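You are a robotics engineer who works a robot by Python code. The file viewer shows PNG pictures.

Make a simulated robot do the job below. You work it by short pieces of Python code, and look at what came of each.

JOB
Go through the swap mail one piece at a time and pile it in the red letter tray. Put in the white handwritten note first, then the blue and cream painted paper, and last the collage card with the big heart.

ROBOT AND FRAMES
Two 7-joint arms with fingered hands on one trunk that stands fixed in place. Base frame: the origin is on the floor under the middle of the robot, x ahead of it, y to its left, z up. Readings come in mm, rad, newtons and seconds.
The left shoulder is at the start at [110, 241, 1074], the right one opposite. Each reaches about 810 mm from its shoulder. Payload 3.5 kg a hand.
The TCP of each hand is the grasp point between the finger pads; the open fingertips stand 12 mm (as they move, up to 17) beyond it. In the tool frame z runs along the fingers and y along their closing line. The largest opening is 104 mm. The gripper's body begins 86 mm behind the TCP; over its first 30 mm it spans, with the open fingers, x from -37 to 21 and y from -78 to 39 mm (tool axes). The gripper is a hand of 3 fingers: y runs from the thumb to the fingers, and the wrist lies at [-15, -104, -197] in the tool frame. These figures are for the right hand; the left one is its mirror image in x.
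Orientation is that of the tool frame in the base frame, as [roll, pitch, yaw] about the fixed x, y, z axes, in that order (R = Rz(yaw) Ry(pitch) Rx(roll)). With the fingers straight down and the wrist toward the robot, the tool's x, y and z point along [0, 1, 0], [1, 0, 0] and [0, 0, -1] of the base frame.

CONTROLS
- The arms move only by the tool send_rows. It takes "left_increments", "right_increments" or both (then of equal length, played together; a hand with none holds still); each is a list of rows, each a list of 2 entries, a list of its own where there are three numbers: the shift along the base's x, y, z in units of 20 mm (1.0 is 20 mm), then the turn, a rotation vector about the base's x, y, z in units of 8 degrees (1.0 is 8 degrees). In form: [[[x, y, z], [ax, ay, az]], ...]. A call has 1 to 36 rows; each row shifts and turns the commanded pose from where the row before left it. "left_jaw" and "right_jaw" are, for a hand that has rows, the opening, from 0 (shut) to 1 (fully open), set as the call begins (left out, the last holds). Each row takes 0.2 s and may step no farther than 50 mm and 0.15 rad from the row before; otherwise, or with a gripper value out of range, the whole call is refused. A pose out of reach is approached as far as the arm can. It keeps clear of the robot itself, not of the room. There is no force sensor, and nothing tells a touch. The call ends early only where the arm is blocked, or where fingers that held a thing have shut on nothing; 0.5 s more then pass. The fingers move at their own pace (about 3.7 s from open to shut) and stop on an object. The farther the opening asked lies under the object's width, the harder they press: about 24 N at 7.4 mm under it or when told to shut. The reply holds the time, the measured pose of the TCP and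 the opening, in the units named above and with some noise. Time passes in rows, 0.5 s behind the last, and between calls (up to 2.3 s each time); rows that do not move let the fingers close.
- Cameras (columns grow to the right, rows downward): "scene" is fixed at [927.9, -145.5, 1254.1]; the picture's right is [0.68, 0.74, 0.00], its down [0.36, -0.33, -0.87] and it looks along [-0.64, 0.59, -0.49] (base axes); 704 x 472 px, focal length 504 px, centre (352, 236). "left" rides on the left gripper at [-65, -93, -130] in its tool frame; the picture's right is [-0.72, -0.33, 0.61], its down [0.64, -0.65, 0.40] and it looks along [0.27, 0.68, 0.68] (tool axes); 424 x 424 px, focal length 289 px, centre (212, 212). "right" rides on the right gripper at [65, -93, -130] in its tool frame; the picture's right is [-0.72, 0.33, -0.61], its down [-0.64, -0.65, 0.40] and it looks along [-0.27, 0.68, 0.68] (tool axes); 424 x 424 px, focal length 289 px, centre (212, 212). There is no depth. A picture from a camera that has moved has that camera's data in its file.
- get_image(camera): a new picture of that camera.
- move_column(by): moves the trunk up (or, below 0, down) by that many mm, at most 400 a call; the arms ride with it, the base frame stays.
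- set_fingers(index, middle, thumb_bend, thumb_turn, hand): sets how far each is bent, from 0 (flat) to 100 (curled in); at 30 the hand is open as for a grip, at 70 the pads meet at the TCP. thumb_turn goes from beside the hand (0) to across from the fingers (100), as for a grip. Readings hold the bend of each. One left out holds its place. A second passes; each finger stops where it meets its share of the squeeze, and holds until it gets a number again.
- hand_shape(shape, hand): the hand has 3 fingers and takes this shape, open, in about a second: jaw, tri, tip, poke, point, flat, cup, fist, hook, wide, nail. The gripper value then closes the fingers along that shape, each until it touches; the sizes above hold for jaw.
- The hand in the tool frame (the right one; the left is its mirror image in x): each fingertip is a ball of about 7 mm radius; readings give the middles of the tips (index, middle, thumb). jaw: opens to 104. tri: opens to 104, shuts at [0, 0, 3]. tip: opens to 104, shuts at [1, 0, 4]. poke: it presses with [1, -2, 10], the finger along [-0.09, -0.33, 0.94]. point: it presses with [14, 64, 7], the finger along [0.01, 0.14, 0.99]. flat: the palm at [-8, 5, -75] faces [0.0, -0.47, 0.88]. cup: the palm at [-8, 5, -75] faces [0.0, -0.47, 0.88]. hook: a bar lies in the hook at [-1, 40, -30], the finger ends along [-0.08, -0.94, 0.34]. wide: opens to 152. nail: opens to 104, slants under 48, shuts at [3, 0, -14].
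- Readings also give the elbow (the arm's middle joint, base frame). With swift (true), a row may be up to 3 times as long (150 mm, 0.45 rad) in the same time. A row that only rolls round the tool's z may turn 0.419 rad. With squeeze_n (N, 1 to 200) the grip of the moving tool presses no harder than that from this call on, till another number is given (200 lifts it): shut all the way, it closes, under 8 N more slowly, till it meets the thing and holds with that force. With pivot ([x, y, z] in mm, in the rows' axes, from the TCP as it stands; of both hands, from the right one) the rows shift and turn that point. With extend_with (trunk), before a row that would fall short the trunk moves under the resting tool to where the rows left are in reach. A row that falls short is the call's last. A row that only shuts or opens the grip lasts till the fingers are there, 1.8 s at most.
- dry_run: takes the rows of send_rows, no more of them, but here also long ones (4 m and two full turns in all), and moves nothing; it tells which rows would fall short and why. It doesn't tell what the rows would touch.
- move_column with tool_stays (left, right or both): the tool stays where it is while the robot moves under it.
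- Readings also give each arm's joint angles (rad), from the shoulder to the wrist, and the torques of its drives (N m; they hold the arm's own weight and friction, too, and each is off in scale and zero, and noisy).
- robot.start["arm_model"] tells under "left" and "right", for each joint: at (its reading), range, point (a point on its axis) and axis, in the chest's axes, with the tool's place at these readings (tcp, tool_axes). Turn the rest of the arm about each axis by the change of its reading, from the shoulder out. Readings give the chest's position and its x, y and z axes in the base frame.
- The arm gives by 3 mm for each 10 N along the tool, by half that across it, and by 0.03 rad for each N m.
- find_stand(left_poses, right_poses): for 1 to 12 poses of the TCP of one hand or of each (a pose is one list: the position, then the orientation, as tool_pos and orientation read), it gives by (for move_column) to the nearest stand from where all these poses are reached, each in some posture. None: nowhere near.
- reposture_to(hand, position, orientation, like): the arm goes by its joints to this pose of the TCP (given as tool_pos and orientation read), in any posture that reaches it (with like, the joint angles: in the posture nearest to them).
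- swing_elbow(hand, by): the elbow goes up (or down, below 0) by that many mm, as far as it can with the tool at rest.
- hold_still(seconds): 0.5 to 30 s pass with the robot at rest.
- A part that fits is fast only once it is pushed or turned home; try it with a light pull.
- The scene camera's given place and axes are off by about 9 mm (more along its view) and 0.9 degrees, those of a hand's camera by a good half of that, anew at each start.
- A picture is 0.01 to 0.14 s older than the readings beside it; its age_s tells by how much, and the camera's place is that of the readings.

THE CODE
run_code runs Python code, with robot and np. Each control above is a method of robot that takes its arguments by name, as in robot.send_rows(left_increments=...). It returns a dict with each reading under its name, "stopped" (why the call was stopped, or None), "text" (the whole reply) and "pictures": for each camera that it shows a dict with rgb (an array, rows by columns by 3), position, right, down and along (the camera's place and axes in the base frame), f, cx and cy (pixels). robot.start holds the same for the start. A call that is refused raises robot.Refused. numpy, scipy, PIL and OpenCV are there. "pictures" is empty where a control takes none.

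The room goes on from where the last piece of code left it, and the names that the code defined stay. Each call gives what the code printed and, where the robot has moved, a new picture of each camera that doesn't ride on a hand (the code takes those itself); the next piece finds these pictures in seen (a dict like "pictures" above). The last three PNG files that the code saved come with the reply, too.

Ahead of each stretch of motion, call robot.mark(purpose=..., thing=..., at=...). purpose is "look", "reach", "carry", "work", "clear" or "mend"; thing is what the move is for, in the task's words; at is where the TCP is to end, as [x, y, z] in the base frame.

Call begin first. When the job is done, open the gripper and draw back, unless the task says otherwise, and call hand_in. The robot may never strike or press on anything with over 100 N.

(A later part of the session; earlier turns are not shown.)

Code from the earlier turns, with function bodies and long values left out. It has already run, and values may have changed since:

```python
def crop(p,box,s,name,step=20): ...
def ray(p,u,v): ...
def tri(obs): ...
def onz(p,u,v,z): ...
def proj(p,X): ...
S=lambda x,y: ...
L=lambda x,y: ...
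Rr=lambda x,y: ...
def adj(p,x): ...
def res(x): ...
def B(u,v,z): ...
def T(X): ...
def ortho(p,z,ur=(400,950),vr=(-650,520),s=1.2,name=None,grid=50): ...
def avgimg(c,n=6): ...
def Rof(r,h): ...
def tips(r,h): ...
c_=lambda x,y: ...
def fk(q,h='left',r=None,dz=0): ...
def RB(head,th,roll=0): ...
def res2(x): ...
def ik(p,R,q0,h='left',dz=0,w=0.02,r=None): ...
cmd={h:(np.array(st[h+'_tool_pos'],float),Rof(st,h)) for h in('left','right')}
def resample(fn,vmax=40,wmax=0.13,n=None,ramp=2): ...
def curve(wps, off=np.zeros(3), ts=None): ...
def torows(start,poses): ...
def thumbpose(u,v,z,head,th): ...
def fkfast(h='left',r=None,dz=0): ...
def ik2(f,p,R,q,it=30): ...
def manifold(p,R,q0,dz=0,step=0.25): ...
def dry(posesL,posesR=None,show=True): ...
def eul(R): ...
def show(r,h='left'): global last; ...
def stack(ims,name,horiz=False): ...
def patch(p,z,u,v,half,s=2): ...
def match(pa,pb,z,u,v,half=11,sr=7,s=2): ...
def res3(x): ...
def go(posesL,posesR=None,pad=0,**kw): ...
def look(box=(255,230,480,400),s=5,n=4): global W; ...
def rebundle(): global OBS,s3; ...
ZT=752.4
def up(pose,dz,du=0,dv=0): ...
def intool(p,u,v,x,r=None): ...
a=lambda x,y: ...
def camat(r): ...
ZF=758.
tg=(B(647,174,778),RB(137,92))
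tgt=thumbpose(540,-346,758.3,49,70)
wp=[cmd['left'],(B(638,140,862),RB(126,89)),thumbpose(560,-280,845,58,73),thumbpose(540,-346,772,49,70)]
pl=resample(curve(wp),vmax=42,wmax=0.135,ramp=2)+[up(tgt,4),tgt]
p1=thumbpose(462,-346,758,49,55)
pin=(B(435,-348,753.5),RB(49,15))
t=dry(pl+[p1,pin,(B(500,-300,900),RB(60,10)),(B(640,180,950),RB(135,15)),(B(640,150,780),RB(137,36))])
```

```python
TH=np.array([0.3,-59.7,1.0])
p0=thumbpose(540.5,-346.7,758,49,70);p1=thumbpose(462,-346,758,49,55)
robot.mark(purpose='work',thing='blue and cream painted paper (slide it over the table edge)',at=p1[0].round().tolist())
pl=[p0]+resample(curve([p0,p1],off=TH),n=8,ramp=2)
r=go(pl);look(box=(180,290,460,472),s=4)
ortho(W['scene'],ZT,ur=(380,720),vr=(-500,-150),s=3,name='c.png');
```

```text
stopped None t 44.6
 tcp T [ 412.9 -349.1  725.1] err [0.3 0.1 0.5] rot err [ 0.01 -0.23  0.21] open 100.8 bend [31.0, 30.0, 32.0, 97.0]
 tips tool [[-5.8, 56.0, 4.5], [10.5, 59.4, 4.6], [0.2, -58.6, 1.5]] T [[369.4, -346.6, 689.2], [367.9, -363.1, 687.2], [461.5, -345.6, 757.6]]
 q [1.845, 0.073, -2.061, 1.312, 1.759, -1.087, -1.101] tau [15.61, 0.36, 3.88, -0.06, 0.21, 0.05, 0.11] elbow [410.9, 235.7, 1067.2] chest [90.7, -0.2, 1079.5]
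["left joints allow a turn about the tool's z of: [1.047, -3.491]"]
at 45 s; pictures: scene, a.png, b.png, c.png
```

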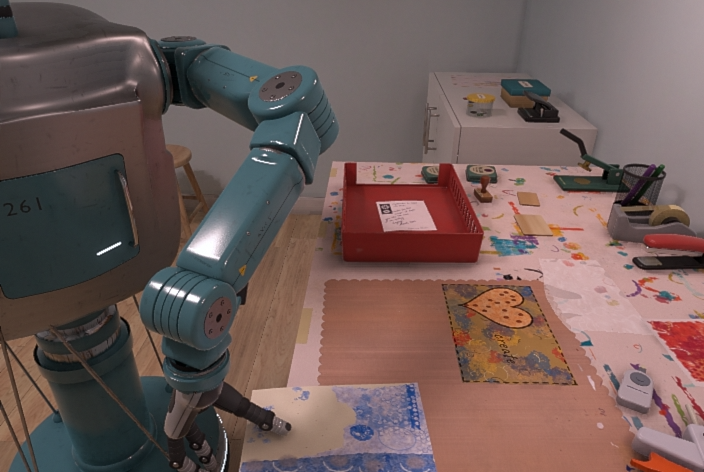

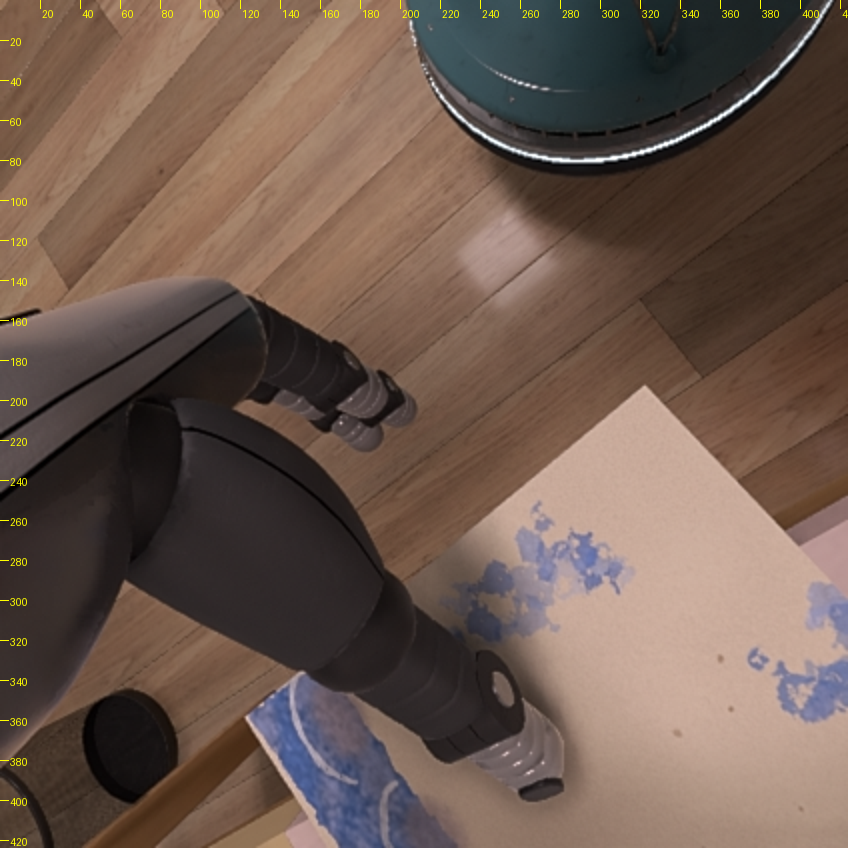

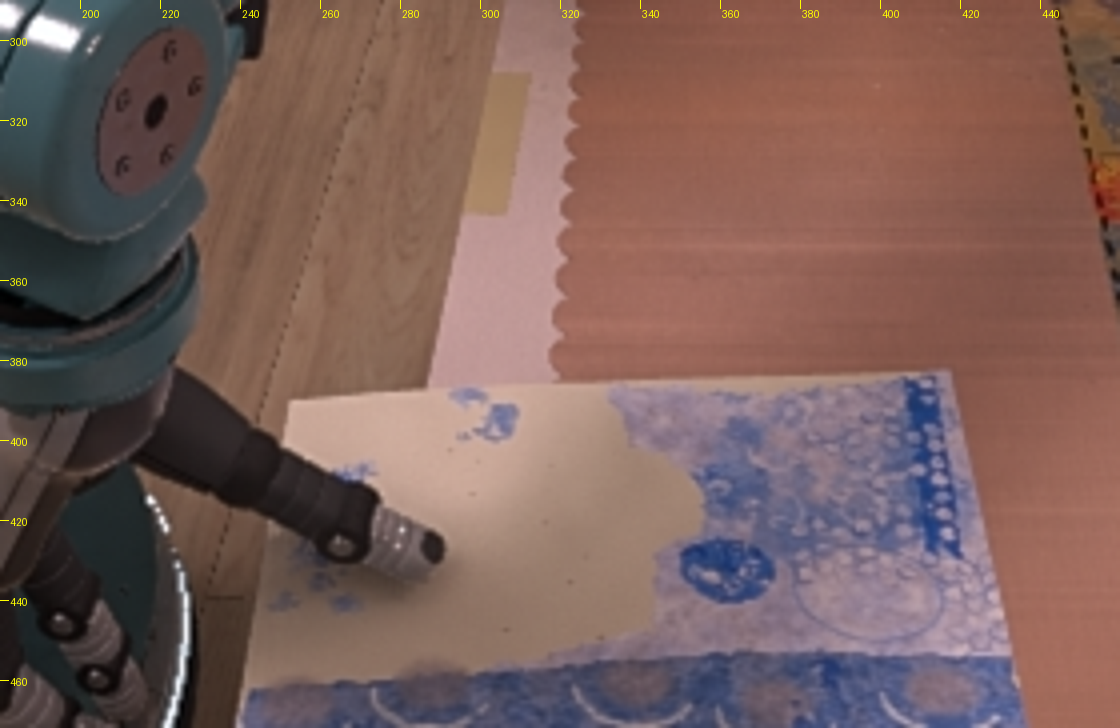

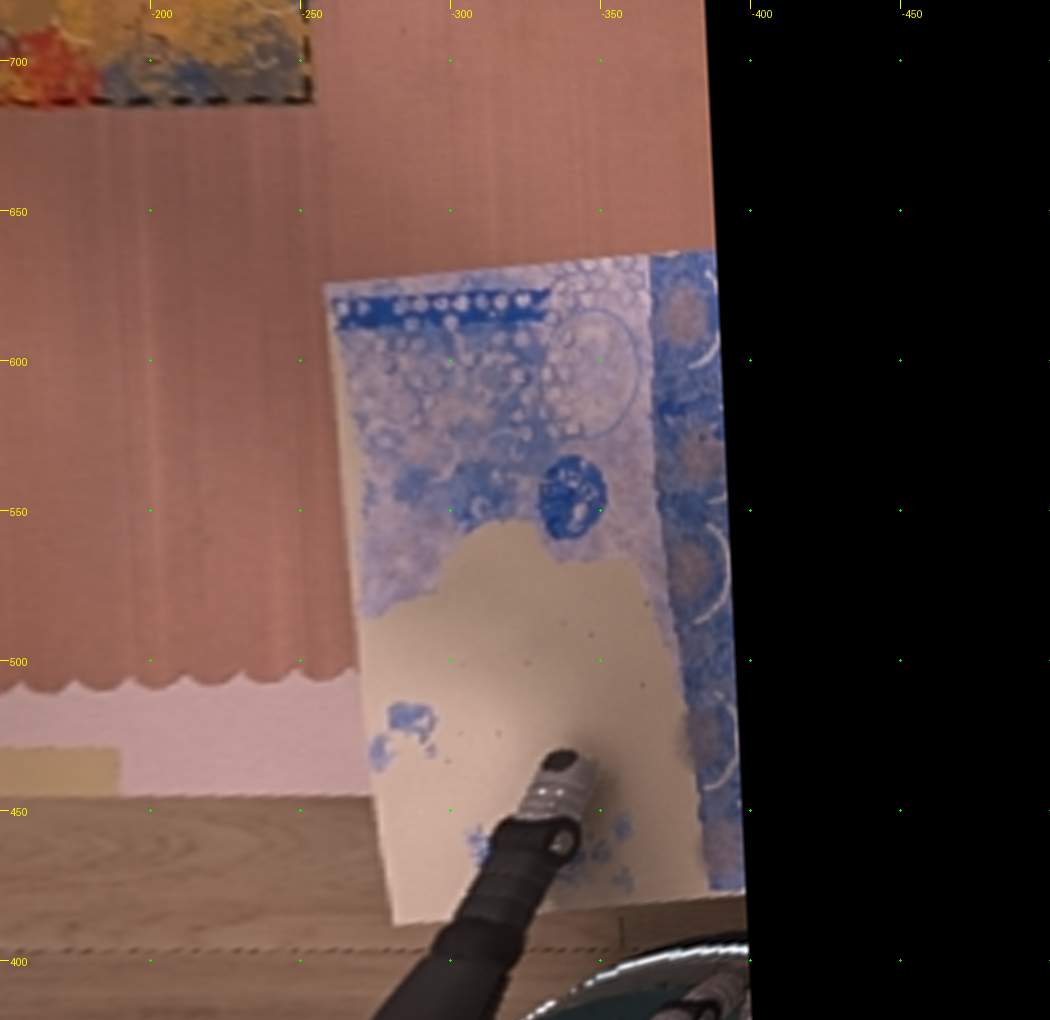

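```python
pin=(B(435.5,-346,753),RB(50,15))
robot.mark(purpose='reach',thing='blue and cream painted paper',at=pin[0].round().tolist())
mid=(B(428,-347,750),RB(49,43))
p0=up(cmd['left'],6,1)
r=go([p0]+resample(curve([p0,mid]),n=2,ramp=0))
crop(robot.get_image(camera='scene')['pictures']['scene'],(180,290,460,472),4,'c.png')
r=go(resample(curve([mid,pin]),wmax=0.12,ramp=1),left_jaw=0.3,squeeze_n=8);look(box=(160,290,440,472),s=4)
```

```text
stopped None t 45.7
 tcp T [ 428.1 -346.9  750.6] err [0.1 0.1 0.6] rot err [-0.26 -0.15  0.15] open 100.8 bend [31.0, 30.0, 32.0, 97.0]
 tips tool [[-5.8, 56.0, 4.5], [10.5, 59.4, 4.6], [0.2, -59.7, 1.7]] T [[392.8, -343.9, 706.6], [391.7, -360.3, 704.1], [470.0, -343.9, 793.0]]
 q [1.885, 0.038, -2.051, 1.375, 1.58, -1.211, -0.937] tau [15.87, -0.35, 3.86, -0.59, 0.05, -0.21, 0.01] elbow [412.6, 227.0, 1077.6] chest [91.1, 0.2, 1080.0]
["left joints allow a turn about the tool's z of: [1.047, -2.269]"]
stopped None t 47.3
 tcp T [ 434.4 -345.1  752.8] err [-1.1  0.9 -0.2] rot err [-0.21 -0.12  0.18] open 32.6 bend [60.0, 58.0, 57.0, 100.0]
 tips tool [[-6.6, 19.9, 4.1], [10.5, 23.4, 3.1], [0.1, -22.8, 2.3]] T [[432.6, -338.7, 732.5], [432.3, -355.9, 729.4], [442.6, -344.3, 774.2]]
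 q [1.712, -0.138, -2.033, 1.297, 1.119, -1.599, -0.702] tau [15.07, -0.34, 3.76, 0.32, -0.18, -0.33, 0.04] elbow [400.6, 171.1, 1028.2] chest [90.9, 0.2, 1080.3]
["left joints allow a turn about the tool's z of: [0.698, -1.92]"]
at 47 s; pictures: scene, c.png, a.png, b.png
```

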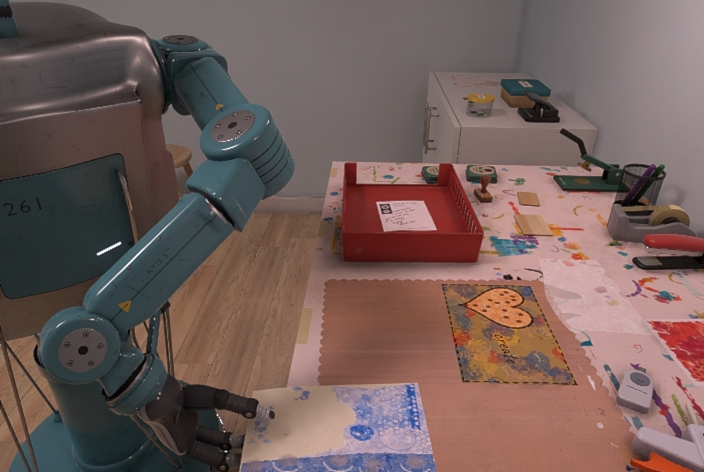

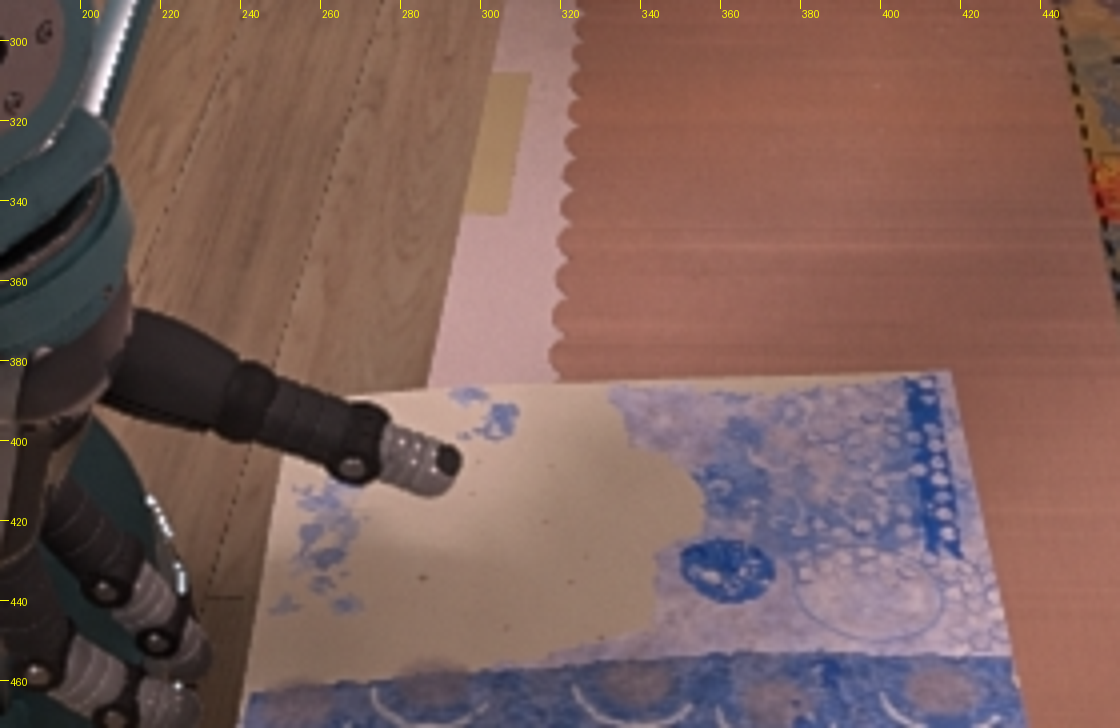

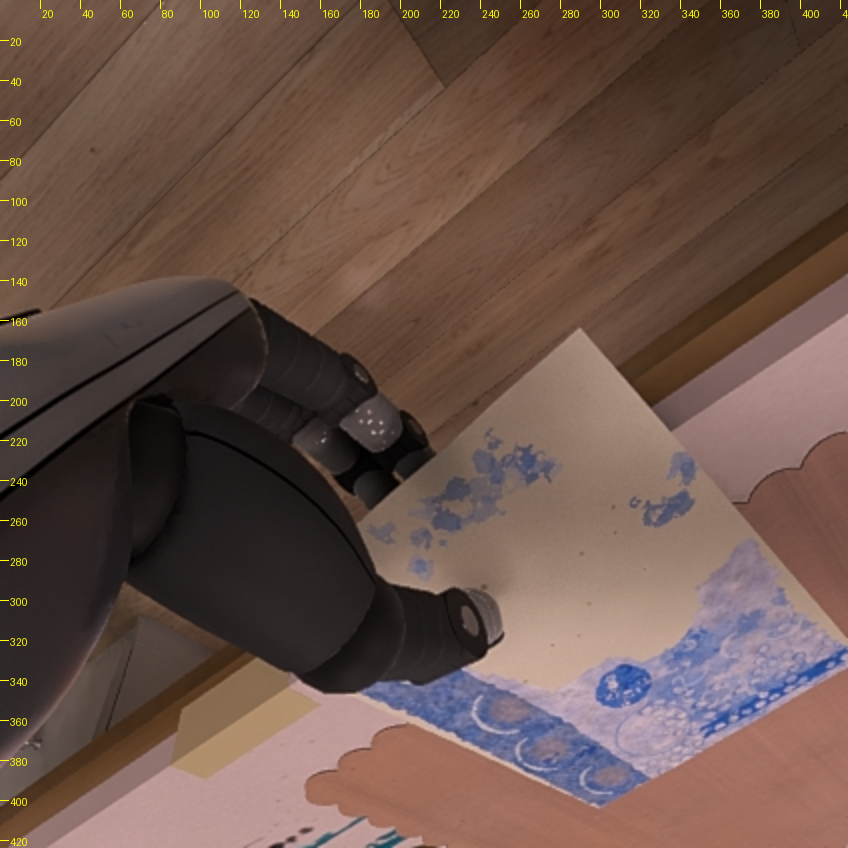

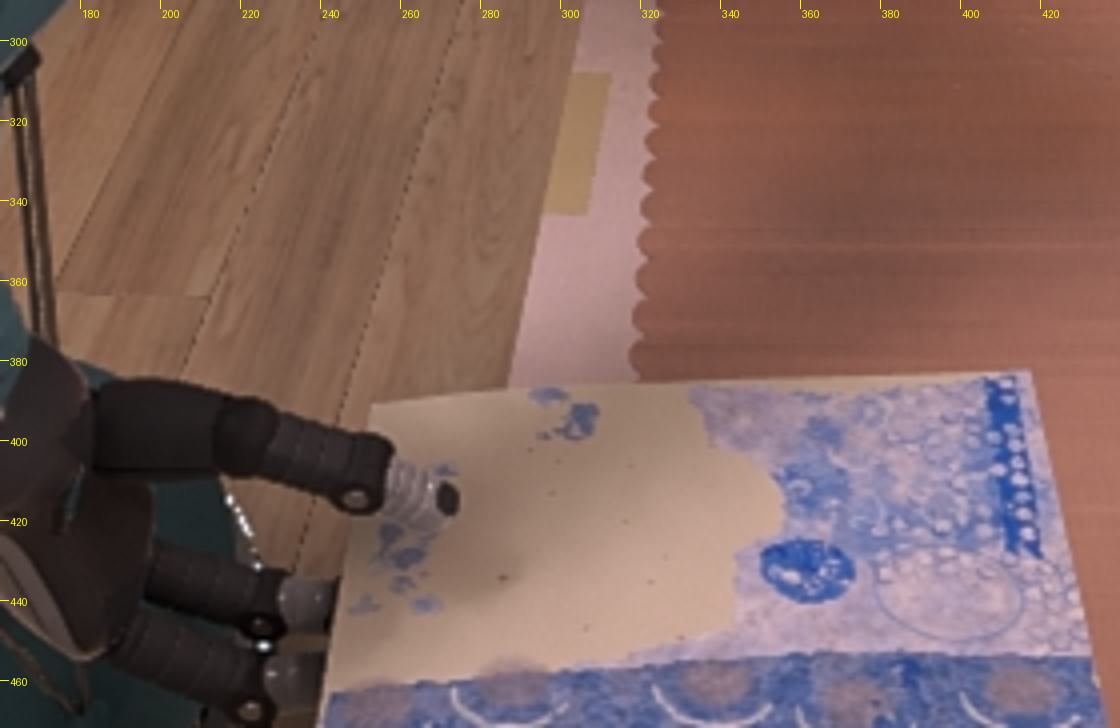

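```python
r=go([],pad=2,left_jaw=0)
crop(robot.get_image(camera='left')['pictures']['left'],(0,0,424,424),2,'c.png')
robot.mark(purpose='carry',thing='blue and cream painted paper',at=B(640,150,782).round().tolist())
pl=resample(curve([cmd['left'],(B(452,-338,830),RB(54,13)),(B(490,-285,915),RB(68,12))]),vmax=28,wmax=0.1,ramp=3)
t=dry(pl)
if 'every row' in t:
    r=go(pl);look(box=(200,200,500,440),s=4)
```

```text
stopped None t 49.6
 tcp T [ 434.5 -345.   752.7] err [-1.   1.  -0.3] rot err [-0.21 -0.12  0.18] open 0.0 bend [70.0, 71.0, 70.0, 100.0]
 tips tool [[-7.2, 4.3, 4.0], [11.7, -0.8, 3.8], [-0.4, -7.6, 3.9]] T [[436.6, -337.6, 747.5], [439.4, -356.3, 752.5], [440.2, -344.1, 759.0]]
 q [1.712, -0.138, -2.033, 1.299, 1.119, -1.599, -0.703] tau [14.78, -0.39, 3.55, 0.24, -0.28, -0.14, -0.02] elbow [403.7, 174.4, 1027.2] chest [90.9, 0.2, 1080.3]
["left joints allow a turn about the tool's z of: [0.698, -1.92]"]
10 every row is in reach
stopped None t 53.0
 tcp T [ 488.  -284.8  914.6] err [-2.   0.2 -0.4] rot err [-0.1  -0.14  0.06] open 0.0 bend [70.0, 71.0, 70.0, 100.0]
 tips tool [[-6.0, 3.1, 3.8], [11.7, -0.8, 3.8], [1.0, -7.4, 3.9]] T [[488.5, -278.1, 910.8], [496.2, -294.1, 914.6], [493.4, -283.6, 921.0]]
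 q [2.082, 0.065, -1.95, 1.491, 1.459, -1.831, -0.613] tau [15.44, 0.78, 3.96, -1.2, -0.2, -0.56, -0.01] elbow [407.1, 233.7, 1137.3] chest [89.7, -0.1, 1078.3]
["left joints allow a turn about the tool's z of: [0.873, -2.094]"]
at 53 s; pictures: scene, c.png, a.png, b.png
```

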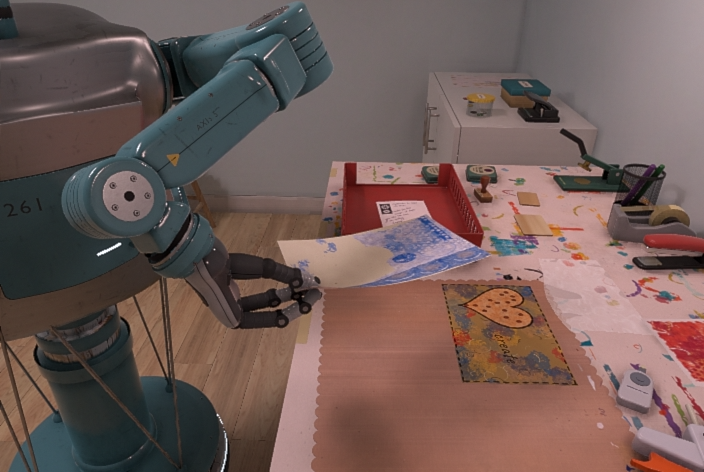

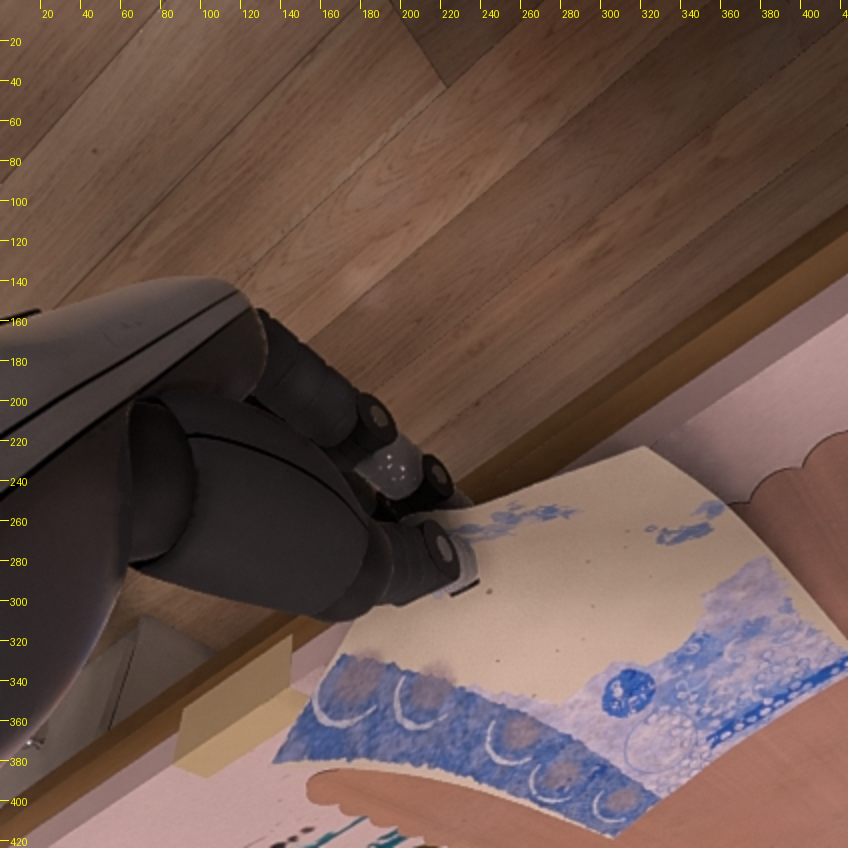

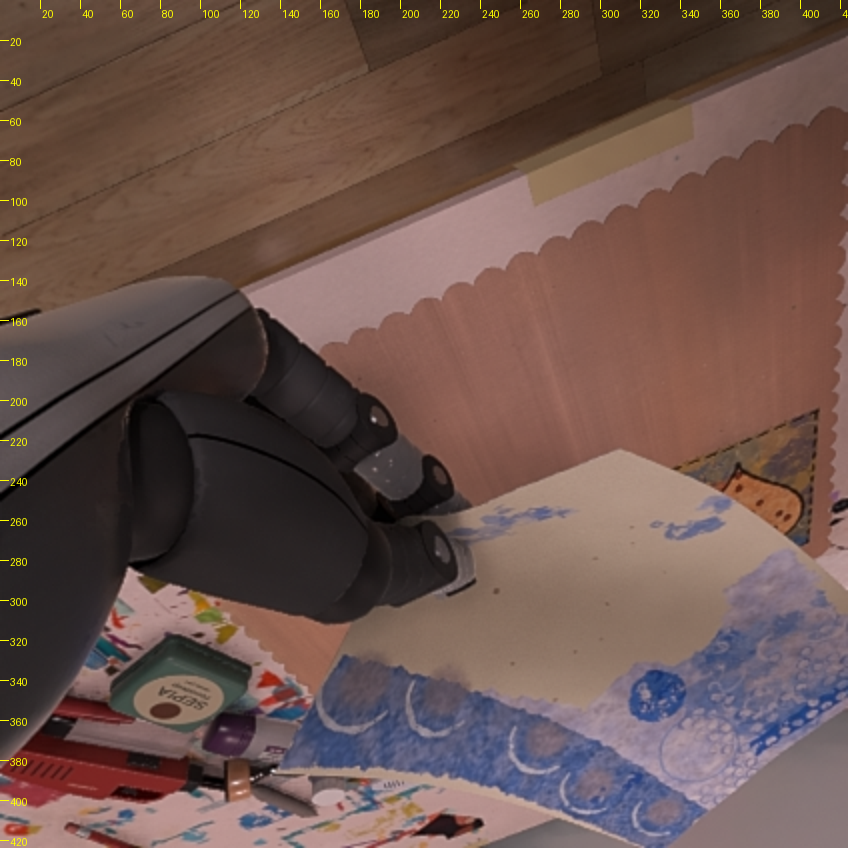

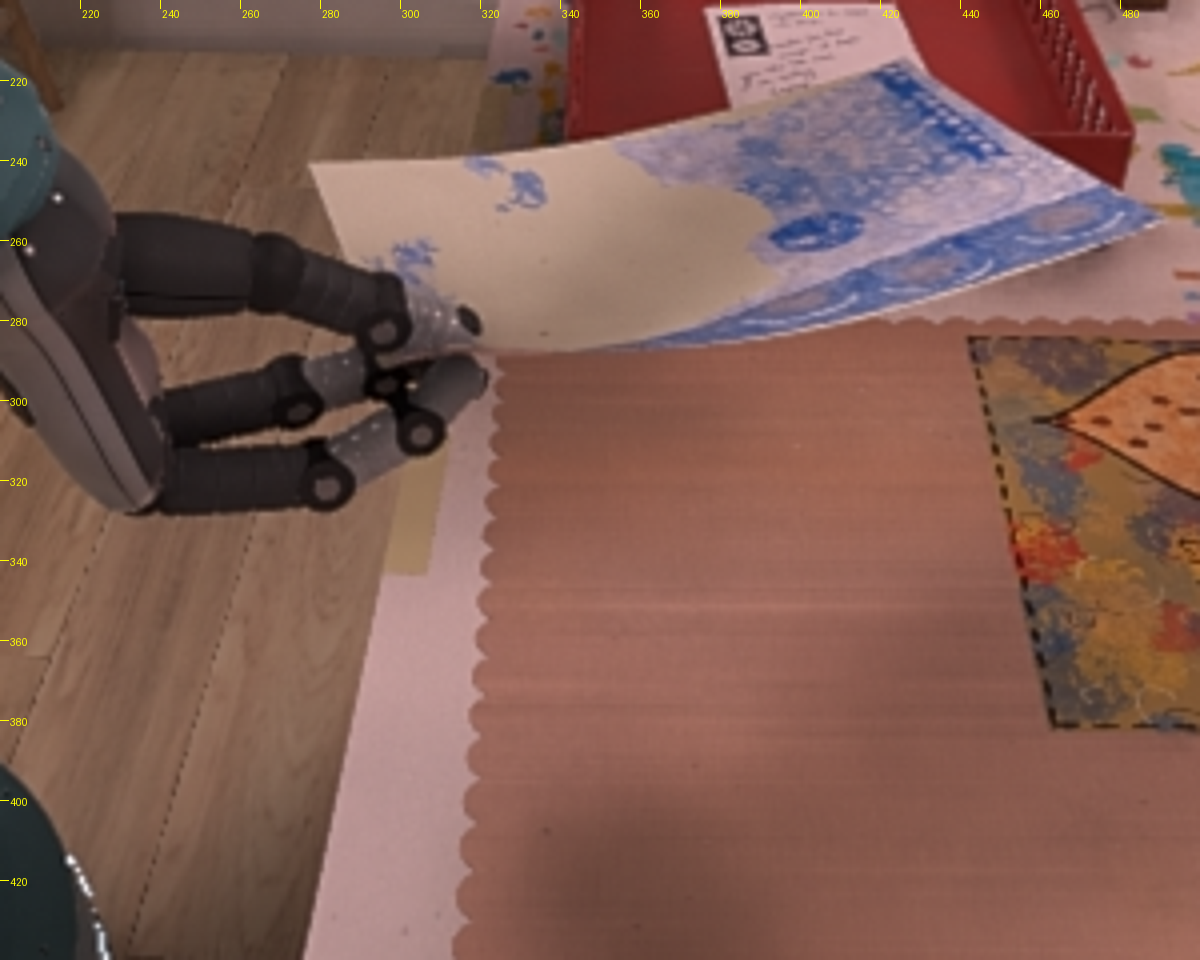

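```python
Rt=Rof(last,'left');pt_=np.array(last['left_tool_pos']);INH={}
for n,a_,b_ in[('farR',(1166,221),(660,852)),('dot',(817,232),(656,694)),('nearL',(309,163),(620,449)),('sp',(544,333),(496,591))]:
    x,e=tri([(W['scene'],200+a_[0]/4,200+a_[1]/4),(W['left'],b_[0]/2,b_[1]/2)]);INH[n]=Rt.T@(x-pt_);print(n,T(x).round(),INH[n].round(),e)
for hd in(133,137):
    pose=(B(634,148,781),RB(hd,36));print(hd,{n:T(pose[0]+pose[1]@x).round().tolist() for n,x in INH.items()})
    print([T(pose[0]+pose[1]@np.array(x)).round().tolist() for x in[(20,32,-85),(20,5,-112),(20,-30,-135),(0,38,-32),(0,22,-5)]])
```

```text
farR [ 695. -254.  947.] [ 53. -74. 192.] [0.8, 0.8]
dot [ 599. -234.  927.] [ -4. -38. 117.] [2.0, 2.0]
nearL [ 448. -237.  948.] [-59. -29. -25.] [2.5, 2.5]
sp [ 519. -274.  916.] [ 2. -8. 32.] [2.3, 2.3]
133 {'farR': [694.0, 345.0, 728.0], 'dot': [634.0, 264.0, 743.0], 'nearL': [575.0, 147.0, 819.0], 'sp': [637.0, 178.0, 769.0]}
[[651.0, 60.0, 805.0], [651.0, 54.0, 843.0], [651.0, 56.0, 885.0], [632.0, 100.0, 769.0], [633.0, 131.0, 766.0]]
137 {'farR': [680.0, 348.0, 728.0], 'dot': [626.0, 264.0, 743.0], 'nearL': [575.0, 143.0, 819.0], 'sp': [635.0, 179.0, 769.0]}
[[657.0, 61.0, 805.0], [657.0, 55.0, 843.0], [657.0, 57.0, 885.0], [636.0, 100.0, 769.0], [635.0, 131.0, 766.0]]
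at 53 s; pictures: none, as the robot has not moved
```

```python
plc=(B(636,155,782),RB(134,32))
robot.mark(purpose='carry',thing='blue and cream painted paper',at=plc[0].round().tolist())
pl=resample(curve([cmd['left'],(B(600,40,888),RB(120,21)),(B(636,158,835),RB(134,29))]),vmax=36,wmax=0.11,ramp=3)
for p,R in pl:print(T(p+R@[20,38,-32]).round(),T(p+R@[20,32,-85]).round(),T(p+R@[0,-60,192]).round())
t=dry(pl+[plc])
if 'every row' in t:
    r=go(pl);look(box=(310,110,510,280))
```

```text
[ 465. -311.  885.] [ 419. -332.  902.] [ 675. -194.  933.]
[ 473. -297.  885.] [ 428. -320.  902.] [ 677. -169.  933.]
[ 484. -274.  884.] [ 441. -301.  902.] [ 678. -132.  931.]
[ 499. -244.  884.] [ 459. -274.  902.] [678. -83. 928.]
[ 514. -214.  883.] [ 477. -248.  901.] [677. -36. 924.]
[ 528. -183.  881.] [ 495. -220.  901.] [675.  10. 919.]
[ 543. -152.  879.] [ 514. -192.  900.] [672.  54. 913.]
[ 558. -121.  877.] [ 532. -162.  898.] [668.  97. 907.]
[572. -89. 874.] [ 551. -133.  896.] [663. 137. 899.]
[587. -57. 871.] [ 569. -102.  893.] [659. 176. 890.]
[601. -25. 866.] [586. -71. 890.] [654. 214. 881.]
[614.   7. 861.] [603. -39. 887.] [650. 250. 870.]
[627.  38. 853.] [619.  -7. 879.] [646. 283. 854.]
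[639.  68. 840.] [634.  23. 868.] [643. 314. 832.]
[647.  90. 829.] [645.  46. 859.] [641. 335. 814.]
[653. 104. 821.] [651.  60. 852.] [640. 348. 801.]
[655. 111. 817.] [654.  68. 848.] [639. 355. 794.]
18 every row is in reach
stopped None t 56.8
 tcp T [634.4 159.2 835.6] err [-1.6  1.2  0.6] rot err [0.12 0.12 0.29] open 0.0 bend [70.0, 71.0, 70.0, 100.0]
 tips tool [[-6.0, 3.1, 3.8], [12.2, -0.1, 5.2], [1.0, -7.4, 3.9]] T [[628.4, 161.1, 831.1], [646.7, 163.7, 833.2], [635.5, 166.2, 840.2]]
 q [2.302, 1.47, -2.257, 1.791, 1.372, -1.73, -0.489] tau [7.97, -5.26, 4.64, 0.61, -0.12, -0.19, 0.01] elbow [163.4, 536.8, 1082.0] chest [89.2, 0.0, 1078.6]
["left joints allow a turn about the tool's z of: [1.396, -1.396]"]
at 57 s; pictures: scene, a.png, b.png
```

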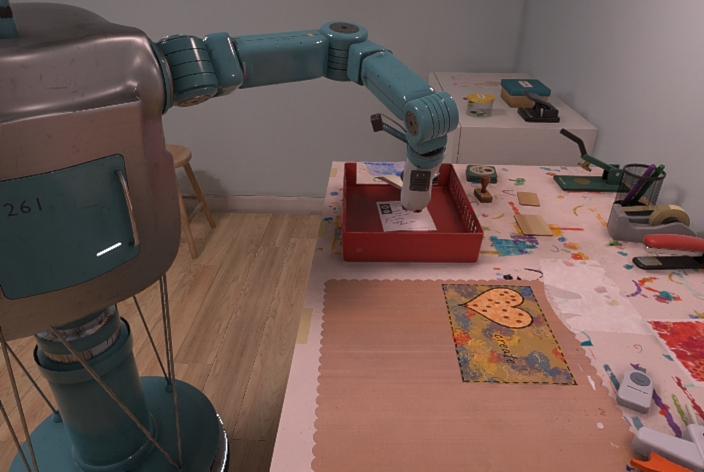

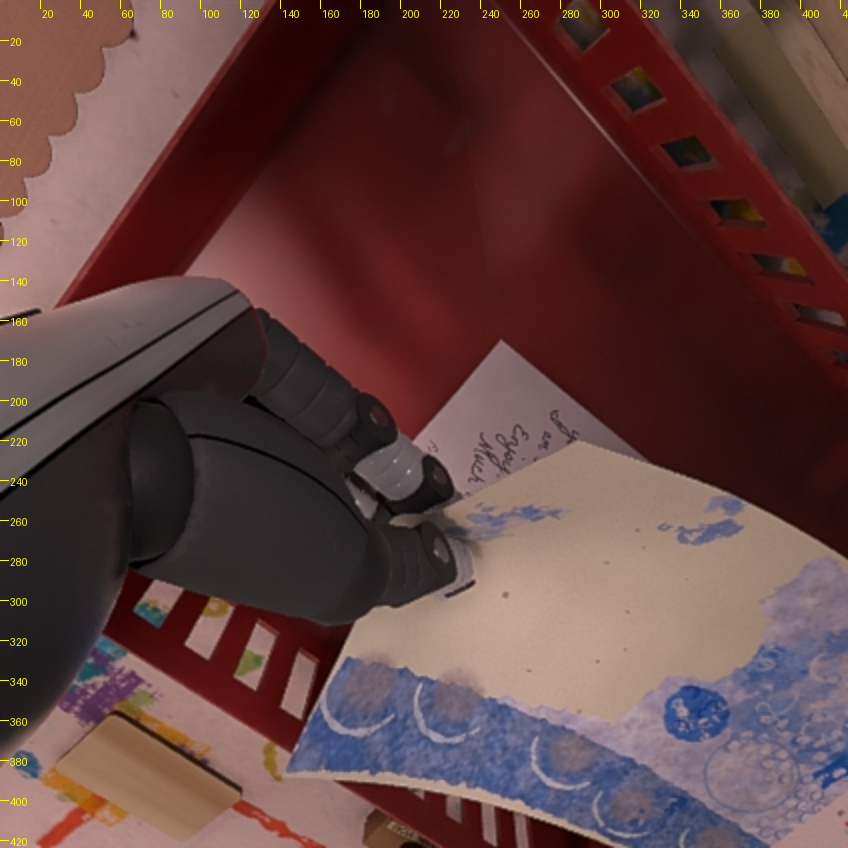

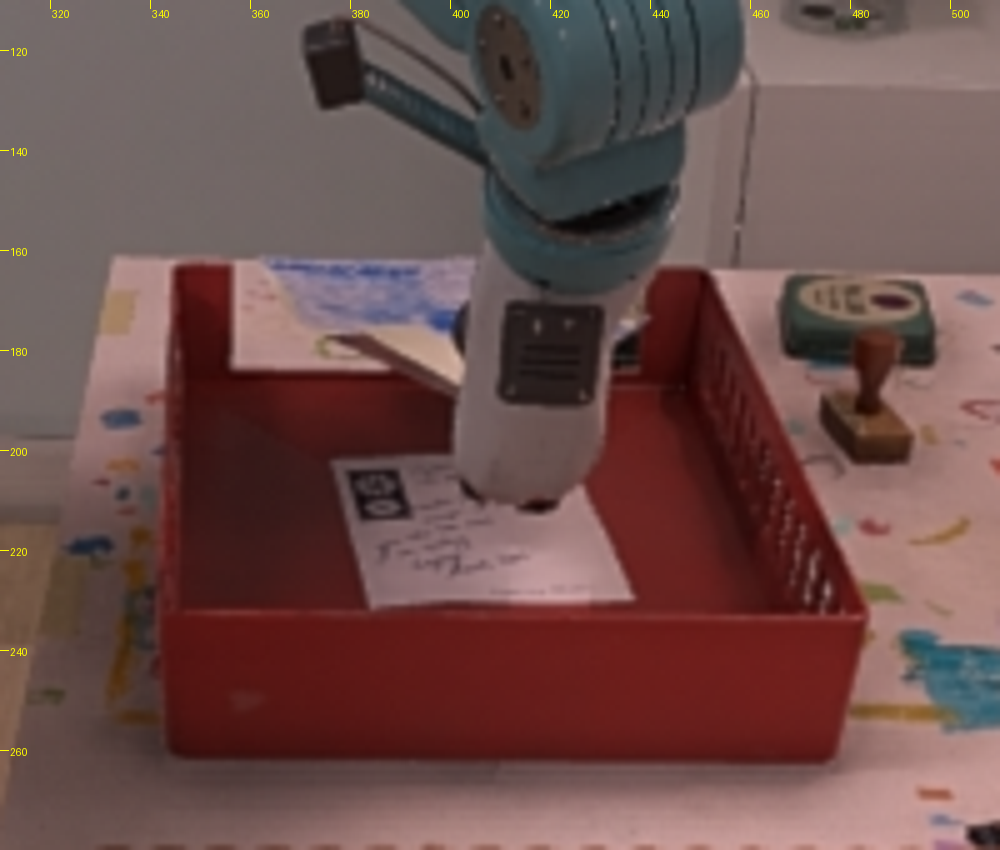

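```python
def onsph(p,u,v,c,rad,far=True):
    o,d=ray(p,u,v);b=(c-o)@d;h=np.sqrt(max(0,rad**2-((c-o)@(c-o)-b*b)));return o+d*(b+(h if far else -h))
Rt=Rof(last,'left');pt_=np.array(last['left_tool_pos'])
for n,p,uv,rad in[('dot',W['left'],(348,356.5),123),('sp',W['left'],(252.5,297.5),33),('farL',W['scene'],(310+259/5,110+259/5),212)]:
    x=onsph(p,*uv,pt_,rad);print(n,T(x).round(),(Rt.T@(x-pt_)).round())
print([T(onz(W['left'],x/2,y/2,815.4)).round() for x,y in[(60,305),(275,0)]])
```

```text
dot [626. 281. 822.] [-10. -47. 113.]
sp [639. 190. 826.] [ 4. -6. 32.]
farL [536. 347. 828.] [-101.  -83.  167.]
[array([667.,  34., 815.]), array([568.,  31., 815.])]
at 57 s; pictures: none, as the robot has not moved
```

```python
plc=(B(638,150,786),RB(131,42))
robot.mark(purpose='carry',thing='blue and cream painted paper',at=plc[0].round().tolist())
r=go(resample(curve([cmd['left'],plc]),n=6,ramp=3));look(box=(310,110,510,280))
```

```text
stopped None t 58.3
 tcp T [636.7 151.3 786.3] err [-1.3  1.3  0.3] rot err [-0.07  0.32 -0.03] open 0.0 bend [70.0, 71.0, 70.0, 100.0]
 tips tool [[-6.0, 3.1, 3.8], [12.0, 0.3, 3.9], [1.0, -7.4, 3.9]] T [[630.8, 152.4, 781.5], [648.9, 153.1, 783.4], [638.3, 159.0, 789.2]]
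 q [2.244, 1.566, -2.25, 1.789, 1.405, -1.478, -0.607] tau [6.75, -4.04, 4.74, 0.61, 0.1, -0.1, -0.03] elbow [140.6, 542.8, 1068.3] chest [89.4, 0.1, 1078.6]
["left joints allow a turn about the tool's z of: [2.094, -2.094]"]
at 58 s; pictures: scene, a.png, b.png
```

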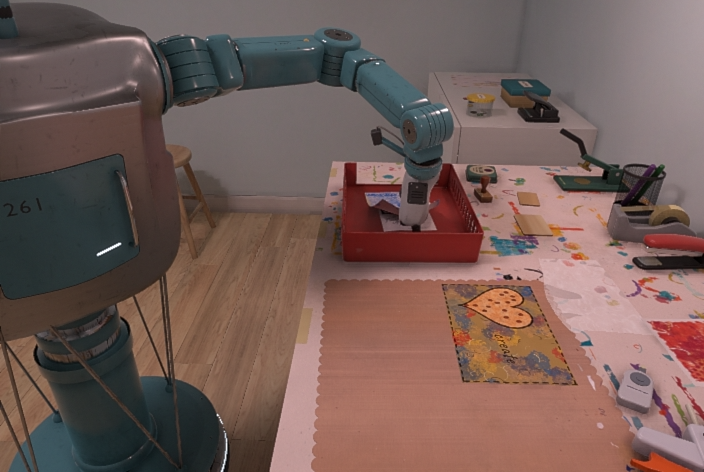

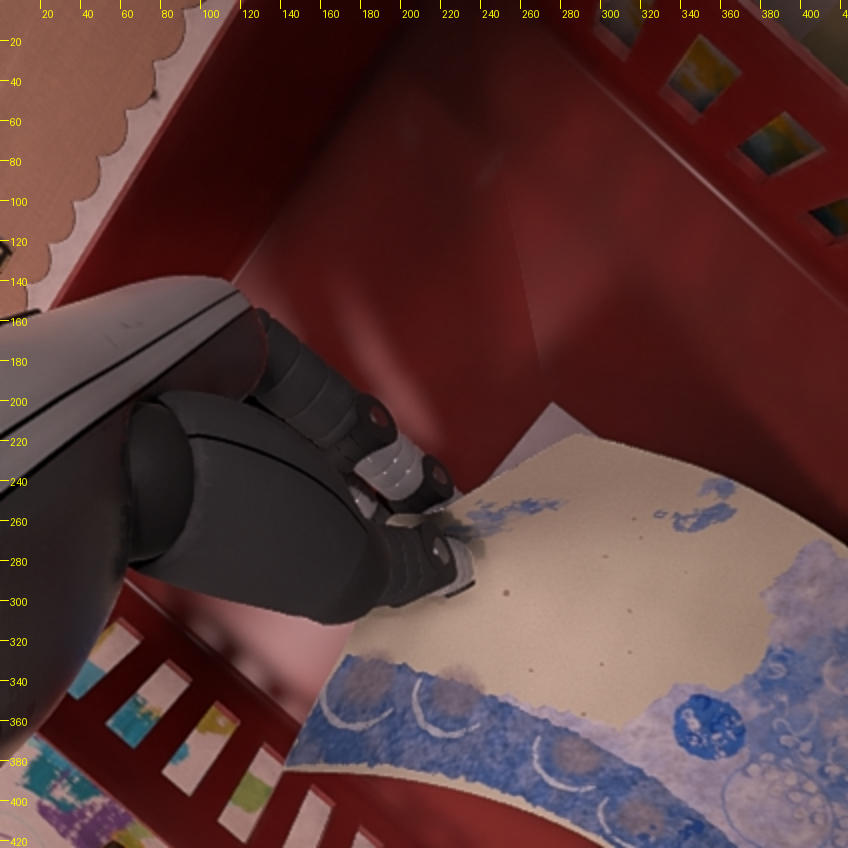

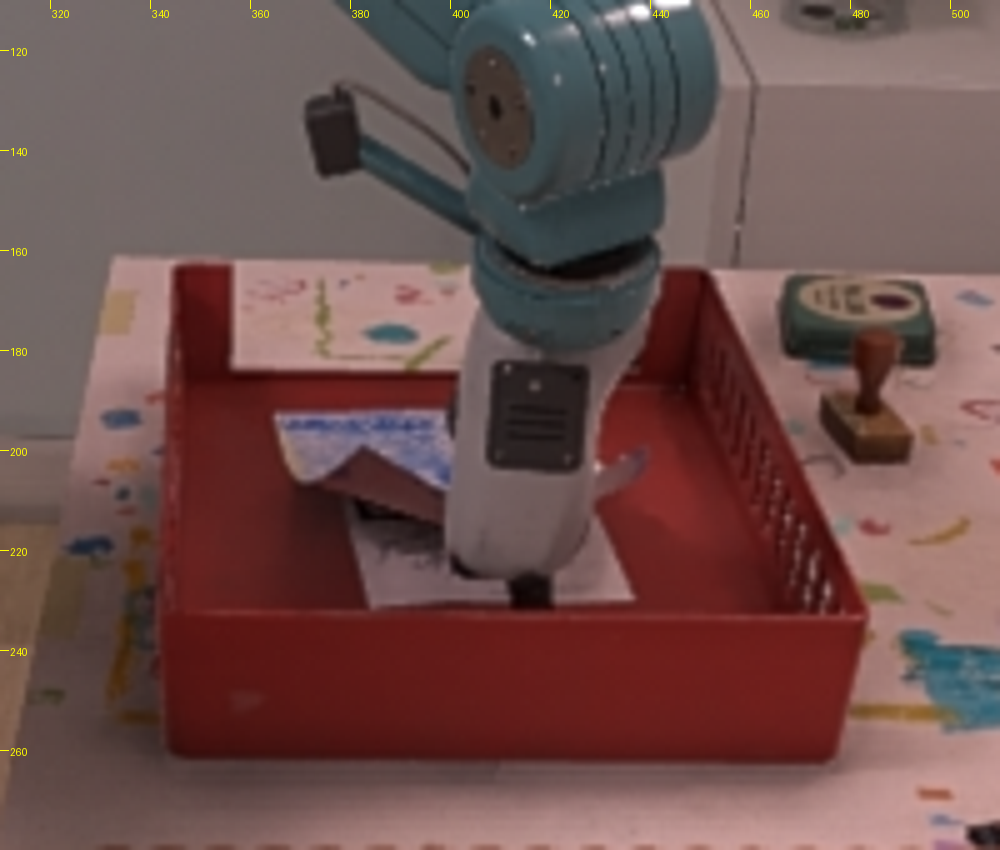

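```python
print(T(onz(W['scene'],310+274/5,110+411/5,ZF+1)))
tg=(B(638,134,781),RB(131,82))
robot.mark(purpose='clear',thing='blue and cream painted paper',at=tg[0].round().tolist())
pl=[cmd['left']]+resample(curve([cmd['left'],tg]),wmax=0.13);t=dry(pl)
if 'every row' in t:
    r=go(pl,left_jaw=0.2);look(box=(310,110,510,280))
```

```text
[544.586 331.855 759.   ]
9 every row is in reach
stopped None t 61.2
 tcp T [636.3 134.4 780.4] err [-1.7  0.4 -0.6] rot err [ 0.02  0.32 -0.15] open 22.1 bend [62.0, 62.0, 61.0, 100.0]
 tips tool [[-6.2, 17.8, 4.6], [10.7, 18.0, 4.1], [0.6, -17.5, 2.7]] T [[628.8, 117.9, 773.3], [645.7, 116.4, 773.7], [638.1, 152.0, 780.2]]
 q [2.299, 1.894, -2.154, 1.656, 1.874, -1.223, -1.148] tau [3.46, -6.02, 5.24, 1.51, 0.39, 0.09, 0.12] elbow [52.6, 536.7, 1027.9] chest [90.2, -0.5, 1079.1]
["left joints allow a turn about the tool's z of: [2.269, -3.316]"]
at 61 s; pictures: scene, a.png, b.png
```

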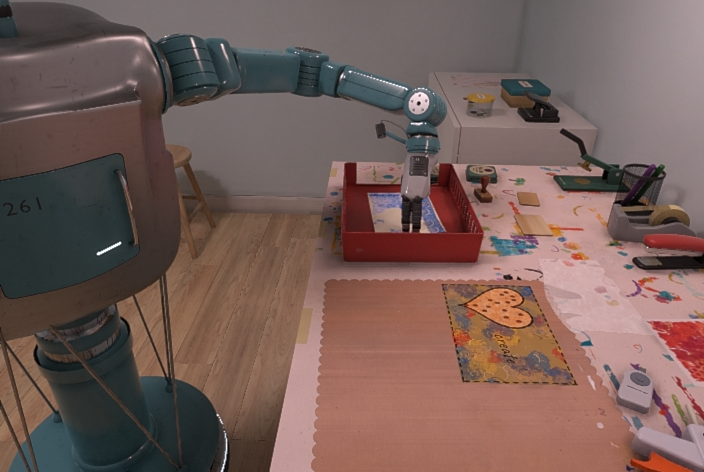

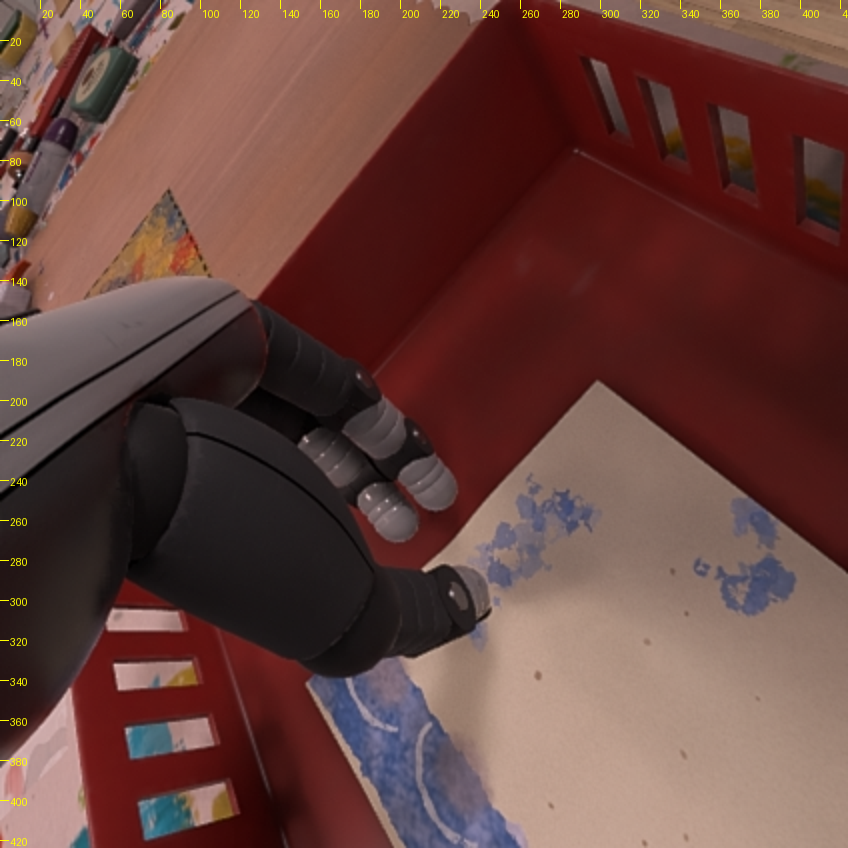

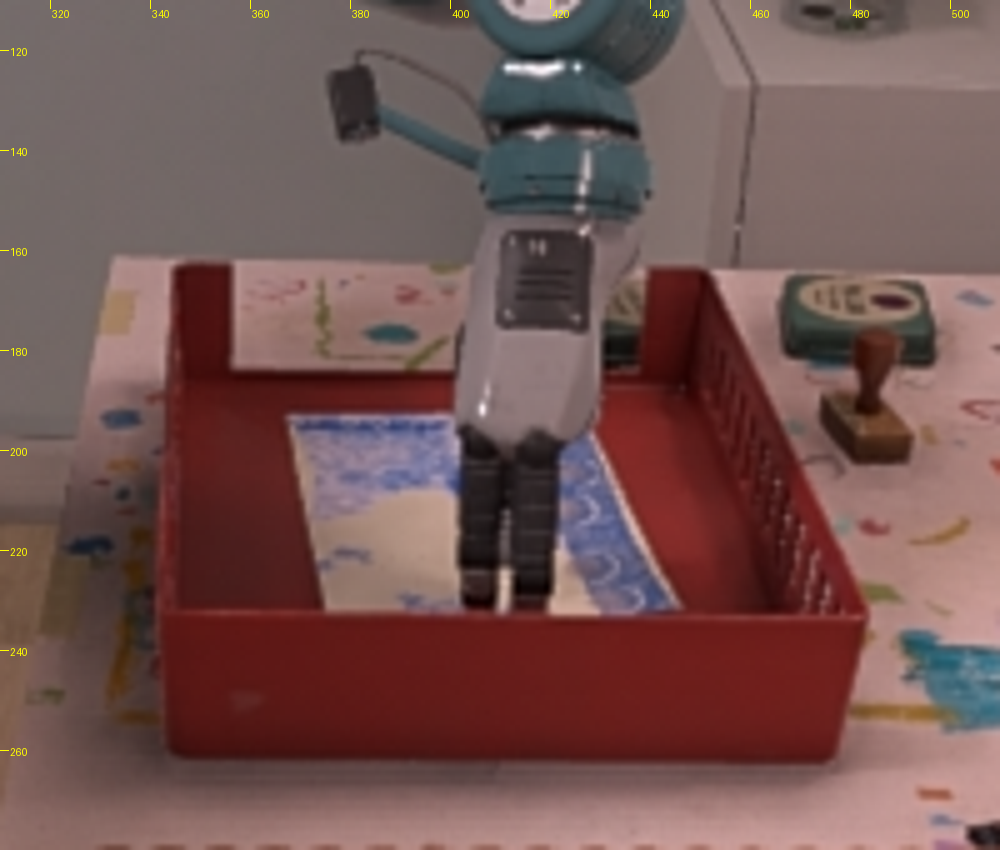

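```python
print([T(onz(W['left'],x/2,y/2,ZF+1)).round() for x,y in[(598,380),(306,684)]],T(onz(W['scene'],310+286/5,110+415/5,ZF+1)).round())
for hd0 in(75,90,105):
    s0=thumbpose(742,-141,759,hd0,96)
    sq=[(B(640,125,862),RB(128,85)),up(s0,90,-10,40),s0,thumbpose(560,-141,759,55,96),thumbpose(463,-141,759,47,55),(B(435,-141,753),RB(47,15)),(B(470,-110,860),RB(47,18)),(B(595,200,870),RB(47,35)),(B(598,222,788),RB(47,48)),(B(572,222,783),RB(47,82)),(B(572,222,900),RB(60,82))]
    dry(sq)
f=fkfast()
for pose in sq[-4:]:
    print(T(pose[0]));manifold(*pose,[2.3,1.9,-2.1,2.1,1.5,-1,-2],step=0.4)
```

```text
[array([573., 118., 759.]), array([719., 128., 759.])] [550. 328. 759.]
11 left hand would fall short: row 3, 8, 9, 10, 11 (row 3: the arm is stretched; short by 68.0 mm and 0.0 rad; another posture of the arm reaches the last pose; with extend_with the robot looks for a place from which the rows are in reach)
11 left hand would fall short: row 3, 8, 9, 10, 11 (row 3: the arm is stretched; short by 36.0 mm and 0.0 rad; another posture of the arm reaches the last pose; with extend_with the robot looks for a place from which the rows are in reach)
11 left hand would fall short: row 8, 9, 10, 11 (row 8: joint 4 at its end (1 is at the shoulder); short by 328.0 mm and 0.297 rad; another posture of the arm reaches the last pose; with extend_with the robot looks for a place from which the rows are in reach)
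[595. 200. 870.]
   0.01 [ 0.38  2.56 -1.08  2.41  1.38 -0.27 -1.79] [  92.  428. 1312.]
   0.1 [ 0.64  2.45 -1.13  2.41  1.41 -0.51 -1.9 ] [  39.  453. 1280.]
   0.1 [ 0.92  2.36 -1.21  2.41  1.4  -0.75 -1.97] [  -5.  472. 1234.]
   0.1 [ 1.22  2.3  -1.32  2.41  1.37 -0.98 -2.03] [ -35.  485. 1183.]
   0.1 [ 1.52  2.26 -1.46  2.41  1.33 -1.18 -2.08] [ -52.  492. 1128.]
   0.1 [ 1.83  2.25 -1.6   2.41  1.29 -1.38 -2.14] [ -58.  493. 1073.]
   0.1 [ 2.13  2.27 -1.74  2.41  1.23 -1.58 -2.2 ] [ -54.  490. 1018.]
   0.1 [ 2.43  2.32 -1.87  2.41  1.16 -1.78 -2.28] [-38. 481. 963.]
   0.02 [ 2.71  2.39 -1.97  2.41  1.06 -1.98 -2.38] [-10. 466. 911.]
[598. 222. 788.]
   0.02 [-0.03  2.41 -1.02  2.16  2.63 -0.15 -2.99] [ 181.  461. 1270.]
   0.19 [ 0.03  2.38 -1.03  2.16  2.34 -0.18 -2.72] [ 168.  467. 1268.]
   0.23 [ 0.13  2.34 -1.04  2.16  2.06 -0.25 -2.48] [ 147.  475. 1263.]
   0.29 [ 0.3   2.27 -1.09  2.16  1.84 -0.38 -2.31] [ 114.  487. 1251.]
   0.35 [ 0.56  2.2  -1.19  2.16  1.68 -0.56 -2.23] [  72.  500. 1227.]
   0.35 [ 0.86  2.14 -1.32  2.16  1.58 -0.75 -2.21] [  35.  509. 1195.]
   0.35 [ 1.16  2.12 -1.48  2.16  1.5  -0.93 -2.22] [   6.  513. 1158.]
   0.35 [ 1.48  2.11 -1.65  2.16  1.44 -1.1  -2.24] [ -16.  513. 1118.]
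   0.35 [ 1.79  2.14 -1.81  2.16  1.37 -1.28 -2.27] [ -31.  510. 1074.]
   0.35 [ 2.09  2.2  -1.95  2.16  1.29 -1.46 -2.32] [ -38.  501. 1024.]
   0.29 [ 2.38  2.28 -2.06  2.16  1.19 -1.66 -2.39] [-35. 486. 970.]
   0.14 [ 2.65  2.39 -2.12  2.16  1.07 -1.87 -2.49] [-18. 465. 916.]
[572. 222. 783.]
   0.07 [ 0.    2.13 -0.8   1.7   2.56 -1.1  -2.93] [ 164.  507. 1209.]
   0.22 [ 0.25  2.02 -0.86  1.7   2.36 -1.21 -2.78] [ 128.  521. 1187.]
   0.32 [ 0.54  1.94 -0.98  1.7   2.2  -1.33 -2.68] [ 100.  531. 1162.]
   0.39 [ 0.84  1.88 -1.16  1.7   2.09 -1.43 -2.61] [  81.  536. 1137.]
   0.44 [ 1.15  1.85 -1.37  1.7   2.   -1.52 -2.56] [  68.  538. 1115.]
   0.4 [ 1.47  1.85 -1.59  1.7   1.93 -1.61 -2.53] [  58.  539. 1093.]
   0.31 [ 1.78  1.86 -1.81  1.7   1.85 -1.69 -2.5 ] [  50.  538. 1071.]
   0.21 [ 2.09  1.89 -2.01  1.7   1.77 -1.8  -2.47] [  45.  535. 1045.]
   0.08 [ 2.4   1.95 -2.19  1.7   1.67 -1.93 -2.45] [  42.  529. 1012.]
[572. 222. 900.]
   0.06 [ 0.18  2.4  -0.92  1.71  2.81 -1.32 -2.9 ] [ 142.  462. 1280.]
   0.27 [ 0.4   2.28 -0.9   1.71  2.6  -1.41 -2.7 ] [ 100.  485. 1254.]
   0.41 [ 0.65  2.16 -0.91  1.71  2.41 -1.53 -2.54] [  67.  504. 1218.]
   0.34 [ 0.94  2.05 -0.99  1.71  2.26 -1.67 -2.41] [  46.  519. 1177.]
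   0.21 [ 1.24  1.98 -1.12  1.71  2.15 -1.8  -2.31] [  36.  528. 1138.]
   0.09 [ 1.56  1.93 -1.3   1.71  2.06 -1.91 -2.24] [  33.  532. 1104.]
at 61 s; pictures: scene
```

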